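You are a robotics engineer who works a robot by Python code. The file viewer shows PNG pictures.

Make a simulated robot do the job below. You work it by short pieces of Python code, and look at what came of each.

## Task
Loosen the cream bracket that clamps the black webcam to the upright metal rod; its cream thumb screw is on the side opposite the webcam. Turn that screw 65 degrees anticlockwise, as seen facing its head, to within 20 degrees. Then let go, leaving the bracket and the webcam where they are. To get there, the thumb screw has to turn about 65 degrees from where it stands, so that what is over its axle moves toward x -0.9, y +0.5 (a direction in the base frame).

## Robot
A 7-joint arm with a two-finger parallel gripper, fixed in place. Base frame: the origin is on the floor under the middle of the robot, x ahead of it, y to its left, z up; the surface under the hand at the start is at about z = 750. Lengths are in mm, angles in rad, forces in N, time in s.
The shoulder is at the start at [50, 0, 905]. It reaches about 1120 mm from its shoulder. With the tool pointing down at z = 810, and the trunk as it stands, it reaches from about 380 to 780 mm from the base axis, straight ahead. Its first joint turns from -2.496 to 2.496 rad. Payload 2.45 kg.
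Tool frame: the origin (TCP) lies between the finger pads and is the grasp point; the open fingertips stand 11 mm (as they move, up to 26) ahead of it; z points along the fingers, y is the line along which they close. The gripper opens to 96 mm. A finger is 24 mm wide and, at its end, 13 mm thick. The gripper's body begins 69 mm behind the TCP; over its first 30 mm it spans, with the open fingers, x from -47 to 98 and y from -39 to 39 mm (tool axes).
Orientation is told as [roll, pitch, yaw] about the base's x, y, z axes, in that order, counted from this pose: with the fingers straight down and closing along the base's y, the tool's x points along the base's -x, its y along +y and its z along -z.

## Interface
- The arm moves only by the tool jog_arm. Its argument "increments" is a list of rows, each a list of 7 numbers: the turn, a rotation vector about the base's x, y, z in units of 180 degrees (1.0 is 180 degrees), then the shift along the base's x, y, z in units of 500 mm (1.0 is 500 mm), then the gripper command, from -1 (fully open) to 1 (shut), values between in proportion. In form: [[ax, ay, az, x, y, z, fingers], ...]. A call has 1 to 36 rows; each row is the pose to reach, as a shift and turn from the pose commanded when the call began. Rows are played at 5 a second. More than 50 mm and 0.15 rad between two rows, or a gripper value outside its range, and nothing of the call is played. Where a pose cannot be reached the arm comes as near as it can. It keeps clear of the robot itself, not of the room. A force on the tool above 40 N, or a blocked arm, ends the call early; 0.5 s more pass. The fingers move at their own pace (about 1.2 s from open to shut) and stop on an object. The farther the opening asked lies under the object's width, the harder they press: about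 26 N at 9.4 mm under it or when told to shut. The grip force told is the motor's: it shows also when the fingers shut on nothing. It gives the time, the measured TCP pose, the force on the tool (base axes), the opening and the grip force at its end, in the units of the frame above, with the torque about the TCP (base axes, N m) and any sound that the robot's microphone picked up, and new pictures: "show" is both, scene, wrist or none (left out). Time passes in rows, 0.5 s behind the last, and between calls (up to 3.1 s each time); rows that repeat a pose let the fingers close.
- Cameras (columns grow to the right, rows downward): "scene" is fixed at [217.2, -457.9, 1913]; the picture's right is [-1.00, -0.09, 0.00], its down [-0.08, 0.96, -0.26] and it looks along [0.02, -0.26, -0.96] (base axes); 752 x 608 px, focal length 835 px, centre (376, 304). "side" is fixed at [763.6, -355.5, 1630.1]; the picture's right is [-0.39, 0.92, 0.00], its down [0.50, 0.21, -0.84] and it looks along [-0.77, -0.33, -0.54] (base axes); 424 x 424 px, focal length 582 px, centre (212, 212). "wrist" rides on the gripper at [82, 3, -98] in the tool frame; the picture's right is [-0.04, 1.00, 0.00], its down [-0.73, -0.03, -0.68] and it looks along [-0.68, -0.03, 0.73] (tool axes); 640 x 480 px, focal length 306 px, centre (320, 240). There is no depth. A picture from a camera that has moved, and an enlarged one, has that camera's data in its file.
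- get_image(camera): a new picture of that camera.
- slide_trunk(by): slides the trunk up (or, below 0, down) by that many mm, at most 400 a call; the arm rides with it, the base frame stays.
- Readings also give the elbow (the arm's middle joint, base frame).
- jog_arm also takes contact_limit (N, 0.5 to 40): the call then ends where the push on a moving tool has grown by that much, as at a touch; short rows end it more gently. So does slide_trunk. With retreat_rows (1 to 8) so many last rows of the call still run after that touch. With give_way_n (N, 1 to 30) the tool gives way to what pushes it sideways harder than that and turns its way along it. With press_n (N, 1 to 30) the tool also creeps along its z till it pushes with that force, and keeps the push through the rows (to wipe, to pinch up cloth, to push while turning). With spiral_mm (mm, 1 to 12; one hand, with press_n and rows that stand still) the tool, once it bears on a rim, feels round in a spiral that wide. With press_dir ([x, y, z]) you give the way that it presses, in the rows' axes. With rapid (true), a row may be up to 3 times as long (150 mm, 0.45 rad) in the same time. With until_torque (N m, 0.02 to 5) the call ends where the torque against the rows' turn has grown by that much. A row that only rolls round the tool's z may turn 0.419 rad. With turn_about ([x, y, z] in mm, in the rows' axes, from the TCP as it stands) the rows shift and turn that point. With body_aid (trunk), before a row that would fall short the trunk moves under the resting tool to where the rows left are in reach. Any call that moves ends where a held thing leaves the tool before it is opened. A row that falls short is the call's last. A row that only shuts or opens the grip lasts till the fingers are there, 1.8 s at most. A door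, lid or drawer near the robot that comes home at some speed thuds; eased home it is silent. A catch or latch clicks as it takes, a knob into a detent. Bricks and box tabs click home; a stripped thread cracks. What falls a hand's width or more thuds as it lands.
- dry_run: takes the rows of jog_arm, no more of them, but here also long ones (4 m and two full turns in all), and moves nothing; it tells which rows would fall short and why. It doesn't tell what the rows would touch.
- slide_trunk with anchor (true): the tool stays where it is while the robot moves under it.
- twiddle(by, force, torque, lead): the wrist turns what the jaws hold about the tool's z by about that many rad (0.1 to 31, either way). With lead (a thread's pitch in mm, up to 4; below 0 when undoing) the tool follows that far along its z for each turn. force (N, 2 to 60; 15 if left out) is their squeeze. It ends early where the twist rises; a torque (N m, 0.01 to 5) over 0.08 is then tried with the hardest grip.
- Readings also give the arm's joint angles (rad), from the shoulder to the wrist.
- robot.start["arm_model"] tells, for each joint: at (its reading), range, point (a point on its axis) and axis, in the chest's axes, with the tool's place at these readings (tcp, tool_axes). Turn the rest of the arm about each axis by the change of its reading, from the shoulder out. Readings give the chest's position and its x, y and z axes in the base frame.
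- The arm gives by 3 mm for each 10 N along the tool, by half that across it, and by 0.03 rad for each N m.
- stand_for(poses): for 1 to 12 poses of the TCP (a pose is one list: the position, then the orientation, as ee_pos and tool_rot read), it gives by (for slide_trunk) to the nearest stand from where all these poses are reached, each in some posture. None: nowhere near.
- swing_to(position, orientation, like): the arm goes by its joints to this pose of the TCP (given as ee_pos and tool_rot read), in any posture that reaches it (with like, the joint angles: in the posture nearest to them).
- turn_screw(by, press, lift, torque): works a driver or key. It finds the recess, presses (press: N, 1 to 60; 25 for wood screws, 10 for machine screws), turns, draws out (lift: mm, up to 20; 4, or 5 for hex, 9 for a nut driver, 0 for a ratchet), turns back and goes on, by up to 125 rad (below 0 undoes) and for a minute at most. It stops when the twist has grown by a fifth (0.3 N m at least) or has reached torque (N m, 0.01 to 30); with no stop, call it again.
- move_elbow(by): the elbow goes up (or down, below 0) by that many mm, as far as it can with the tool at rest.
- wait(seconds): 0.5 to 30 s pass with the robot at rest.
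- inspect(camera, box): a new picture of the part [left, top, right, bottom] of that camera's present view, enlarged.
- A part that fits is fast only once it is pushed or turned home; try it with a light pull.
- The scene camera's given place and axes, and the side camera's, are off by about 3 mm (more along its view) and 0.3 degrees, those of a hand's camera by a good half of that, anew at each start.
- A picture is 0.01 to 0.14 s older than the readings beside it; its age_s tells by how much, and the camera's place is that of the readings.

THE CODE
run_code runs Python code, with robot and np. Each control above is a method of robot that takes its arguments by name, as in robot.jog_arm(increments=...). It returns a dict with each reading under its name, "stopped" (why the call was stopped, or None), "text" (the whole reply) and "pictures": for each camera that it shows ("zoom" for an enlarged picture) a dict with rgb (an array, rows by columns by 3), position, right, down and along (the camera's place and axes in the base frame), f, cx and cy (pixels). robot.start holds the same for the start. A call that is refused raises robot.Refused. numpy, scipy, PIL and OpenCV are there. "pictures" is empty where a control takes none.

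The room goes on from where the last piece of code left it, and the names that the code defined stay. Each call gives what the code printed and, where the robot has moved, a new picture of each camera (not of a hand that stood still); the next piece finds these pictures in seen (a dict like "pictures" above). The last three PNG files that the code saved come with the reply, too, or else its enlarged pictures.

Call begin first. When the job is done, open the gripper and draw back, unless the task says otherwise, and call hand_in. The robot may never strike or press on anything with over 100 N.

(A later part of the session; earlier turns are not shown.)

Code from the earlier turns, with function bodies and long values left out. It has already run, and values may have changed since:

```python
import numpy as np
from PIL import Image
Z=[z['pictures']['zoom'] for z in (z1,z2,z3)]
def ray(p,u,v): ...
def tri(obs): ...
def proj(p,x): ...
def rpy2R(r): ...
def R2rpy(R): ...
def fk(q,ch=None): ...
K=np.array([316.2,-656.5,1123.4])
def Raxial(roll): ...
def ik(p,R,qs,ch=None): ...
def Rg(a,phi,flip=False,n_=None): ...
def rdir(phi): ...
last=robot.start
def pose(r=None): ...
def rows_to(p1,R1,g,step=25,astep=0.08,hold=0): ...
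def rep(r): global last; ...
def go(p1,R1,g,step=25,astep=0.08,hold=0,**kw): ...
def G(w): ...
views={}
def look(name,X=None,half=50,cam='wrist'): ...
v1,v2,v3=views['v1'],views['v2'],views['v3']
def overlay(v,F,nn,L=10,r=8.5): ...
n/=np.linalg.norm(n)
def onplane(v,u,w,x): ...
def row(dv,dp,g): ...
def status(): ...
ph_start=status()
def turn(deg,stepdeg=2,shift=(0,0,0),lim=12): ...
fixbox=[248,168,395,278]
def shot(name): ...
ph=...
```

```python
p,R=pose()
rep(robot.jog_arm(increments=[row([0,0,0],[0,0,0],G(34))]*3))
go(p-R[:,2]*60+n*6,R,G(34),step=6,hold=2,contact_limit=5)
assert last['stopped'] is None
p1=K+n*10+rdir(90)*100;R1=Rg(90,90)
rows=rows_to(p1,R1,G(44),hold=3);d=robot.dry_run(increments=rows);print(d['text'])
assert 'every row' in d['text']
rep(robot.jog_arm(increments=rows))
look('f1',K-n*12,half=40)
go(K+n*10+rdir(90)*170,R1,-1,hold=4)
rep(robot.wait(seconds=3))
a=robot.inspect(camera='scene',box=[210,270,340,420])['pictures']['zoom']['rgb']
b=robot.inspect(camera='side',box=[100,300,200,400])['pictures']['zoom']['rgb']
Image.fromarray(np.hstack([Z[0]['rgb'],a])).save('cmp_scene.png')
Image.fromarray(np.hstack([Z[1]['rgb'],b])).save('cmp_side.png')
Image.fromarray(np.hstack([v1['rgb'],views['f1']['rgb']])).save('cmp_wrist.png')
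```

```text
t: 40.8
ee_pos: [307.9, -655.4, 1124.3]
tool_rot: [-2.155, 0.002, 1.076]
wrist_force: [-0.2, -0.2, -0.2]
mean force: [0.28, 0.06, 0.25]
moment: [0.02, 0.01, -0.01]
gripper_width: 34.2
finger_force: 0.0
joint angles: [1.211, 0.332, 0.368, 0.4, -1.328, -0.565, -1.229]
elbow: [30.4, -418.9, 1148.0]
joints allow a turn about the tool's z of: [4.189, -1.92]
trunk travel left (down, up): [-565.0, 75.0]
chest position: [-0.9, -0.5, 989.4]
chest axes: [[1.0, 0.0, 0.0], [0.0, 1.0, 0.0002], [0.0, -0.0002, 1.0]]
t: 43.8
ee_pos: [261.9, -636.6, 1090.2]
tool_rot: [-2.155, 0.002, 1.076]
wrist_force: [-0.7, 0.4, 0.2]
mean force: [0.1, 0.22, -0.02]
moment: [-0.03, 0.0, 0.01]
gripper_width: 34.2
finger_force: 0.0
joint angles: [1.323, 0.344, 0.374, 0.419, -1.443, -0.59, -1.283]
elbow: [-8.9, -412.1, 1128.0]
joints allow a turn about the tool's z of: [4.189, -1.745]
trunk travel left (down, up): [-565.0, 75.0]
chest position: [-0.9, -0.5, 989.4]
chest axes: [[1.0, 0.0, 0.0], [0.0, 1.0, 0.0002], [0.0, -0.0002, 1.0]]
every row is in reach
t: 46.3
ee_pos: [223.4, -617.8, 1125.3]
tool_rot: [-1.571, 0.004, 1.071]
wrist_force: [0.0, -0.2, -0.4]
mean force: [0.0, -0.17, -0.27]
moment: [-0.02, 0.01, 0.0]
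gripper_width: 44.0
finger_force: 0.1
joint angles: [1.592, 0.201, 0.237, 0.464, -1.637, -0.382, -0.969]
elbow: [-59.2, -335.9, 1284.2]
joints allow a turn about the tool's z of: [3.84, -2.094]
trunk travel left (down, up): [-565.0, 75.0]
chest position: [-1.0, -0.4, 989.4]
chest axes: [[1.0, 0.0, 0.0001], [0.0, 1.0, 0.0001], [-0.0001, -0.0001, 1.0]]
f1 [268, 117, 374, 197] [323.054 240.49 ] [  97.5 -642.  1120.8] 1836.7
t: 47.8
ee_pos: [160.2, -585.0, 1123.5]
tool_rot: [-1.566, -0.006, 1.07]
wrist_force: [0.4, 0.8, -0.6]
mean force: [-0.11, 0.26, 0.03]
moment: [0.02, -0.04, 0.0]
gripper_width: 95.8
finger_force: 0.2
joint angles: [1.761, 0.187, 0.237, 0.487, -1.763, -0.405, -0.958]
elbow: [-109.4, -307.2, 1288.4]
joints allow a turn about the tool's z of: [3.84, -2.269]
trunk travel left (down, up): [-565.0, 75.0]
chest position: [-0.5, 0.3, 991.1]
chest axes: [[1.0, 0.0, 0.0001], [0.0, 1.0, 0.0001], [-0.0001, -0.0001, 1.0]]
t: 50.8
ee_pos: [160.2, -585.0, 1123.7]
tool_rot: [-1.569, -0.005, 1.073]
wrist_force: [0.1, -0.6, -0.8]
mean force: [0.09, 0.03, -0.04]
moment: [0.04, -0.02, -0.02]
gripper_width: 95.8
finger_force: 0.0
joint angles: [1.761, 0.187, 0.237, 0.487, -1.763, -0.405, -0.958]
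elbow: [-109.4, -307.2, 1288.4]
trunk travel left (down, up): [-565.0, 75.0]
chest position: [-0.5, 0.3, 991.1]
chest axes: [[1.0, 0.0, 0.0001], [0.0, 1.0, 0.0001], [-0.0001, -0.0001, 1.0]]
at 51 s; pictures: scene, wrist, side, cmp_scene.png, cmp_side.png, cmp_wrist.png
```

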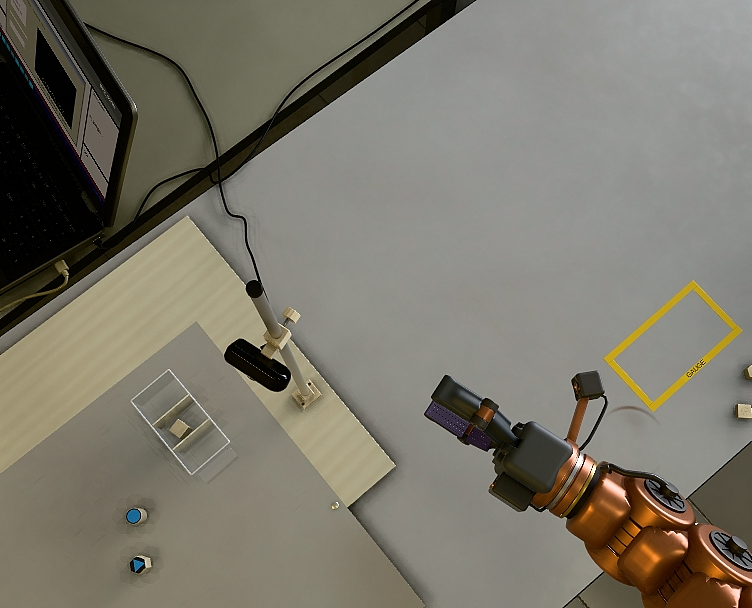

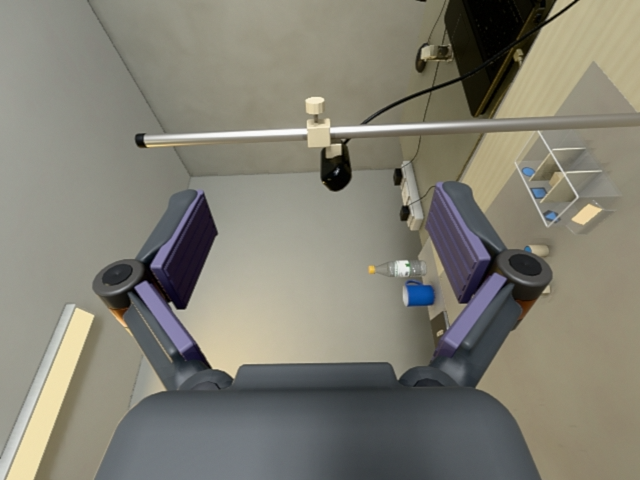

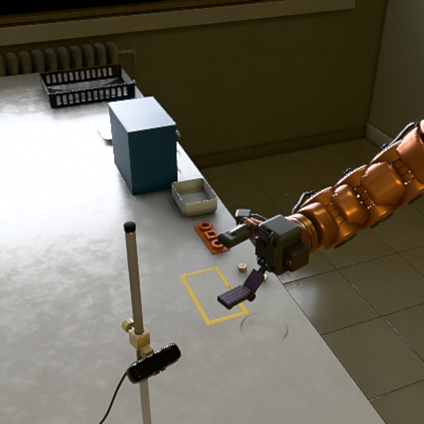

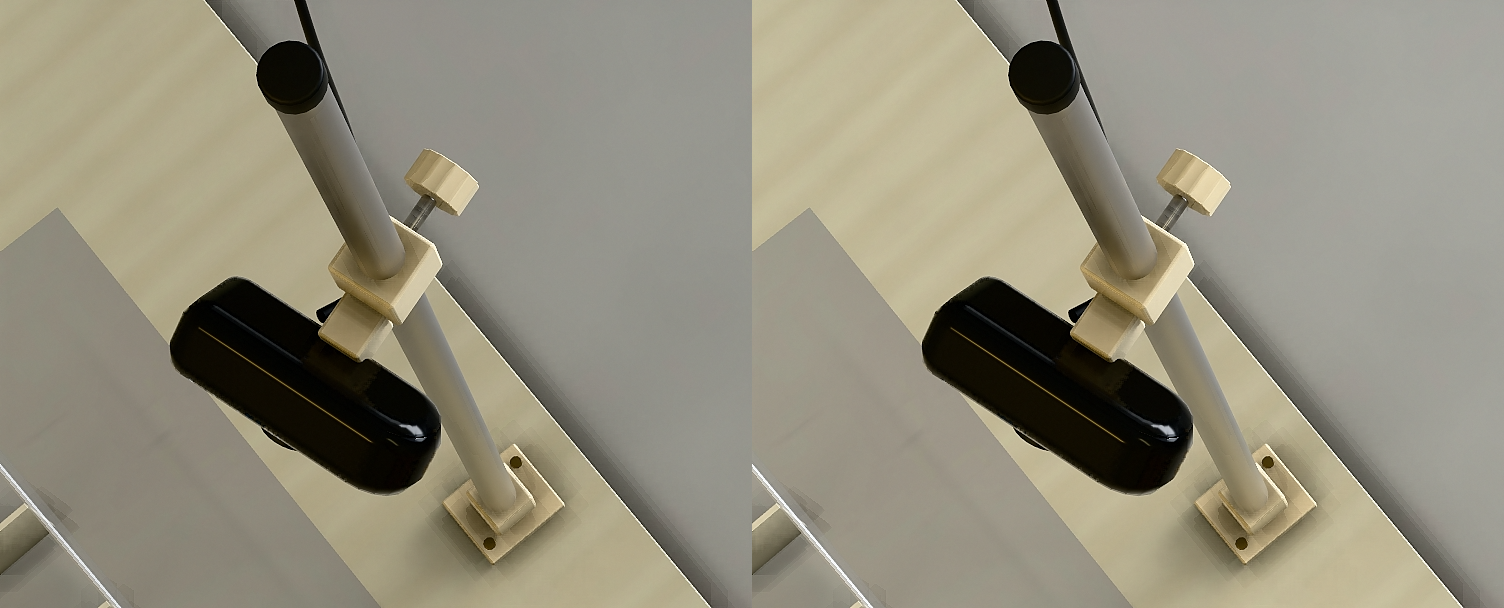

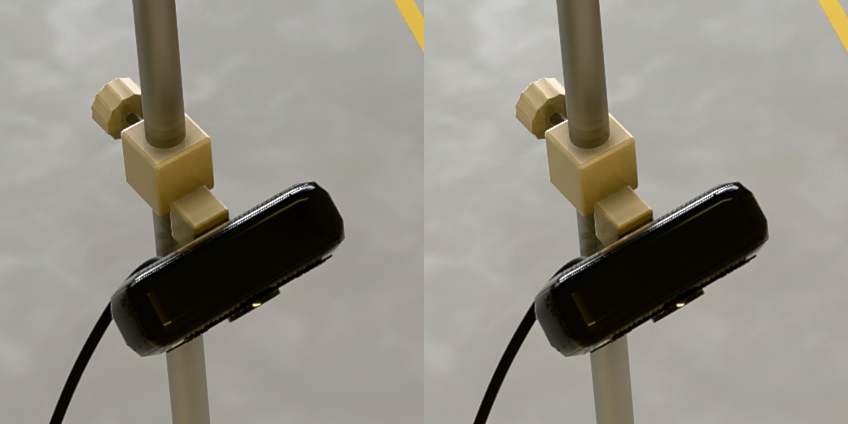

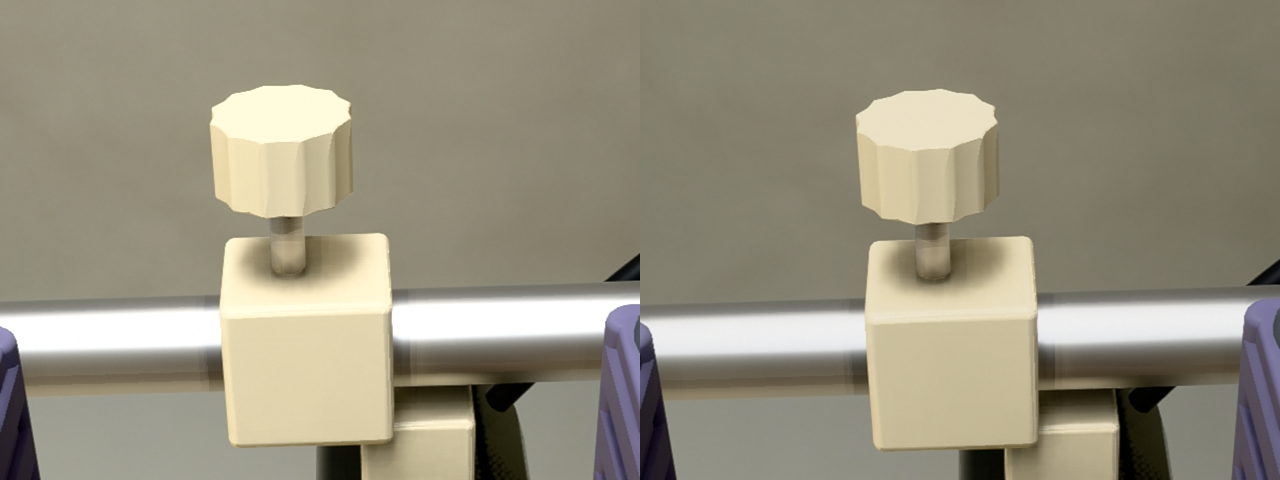

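Request:
hand_in()

```text
Handed in.
```

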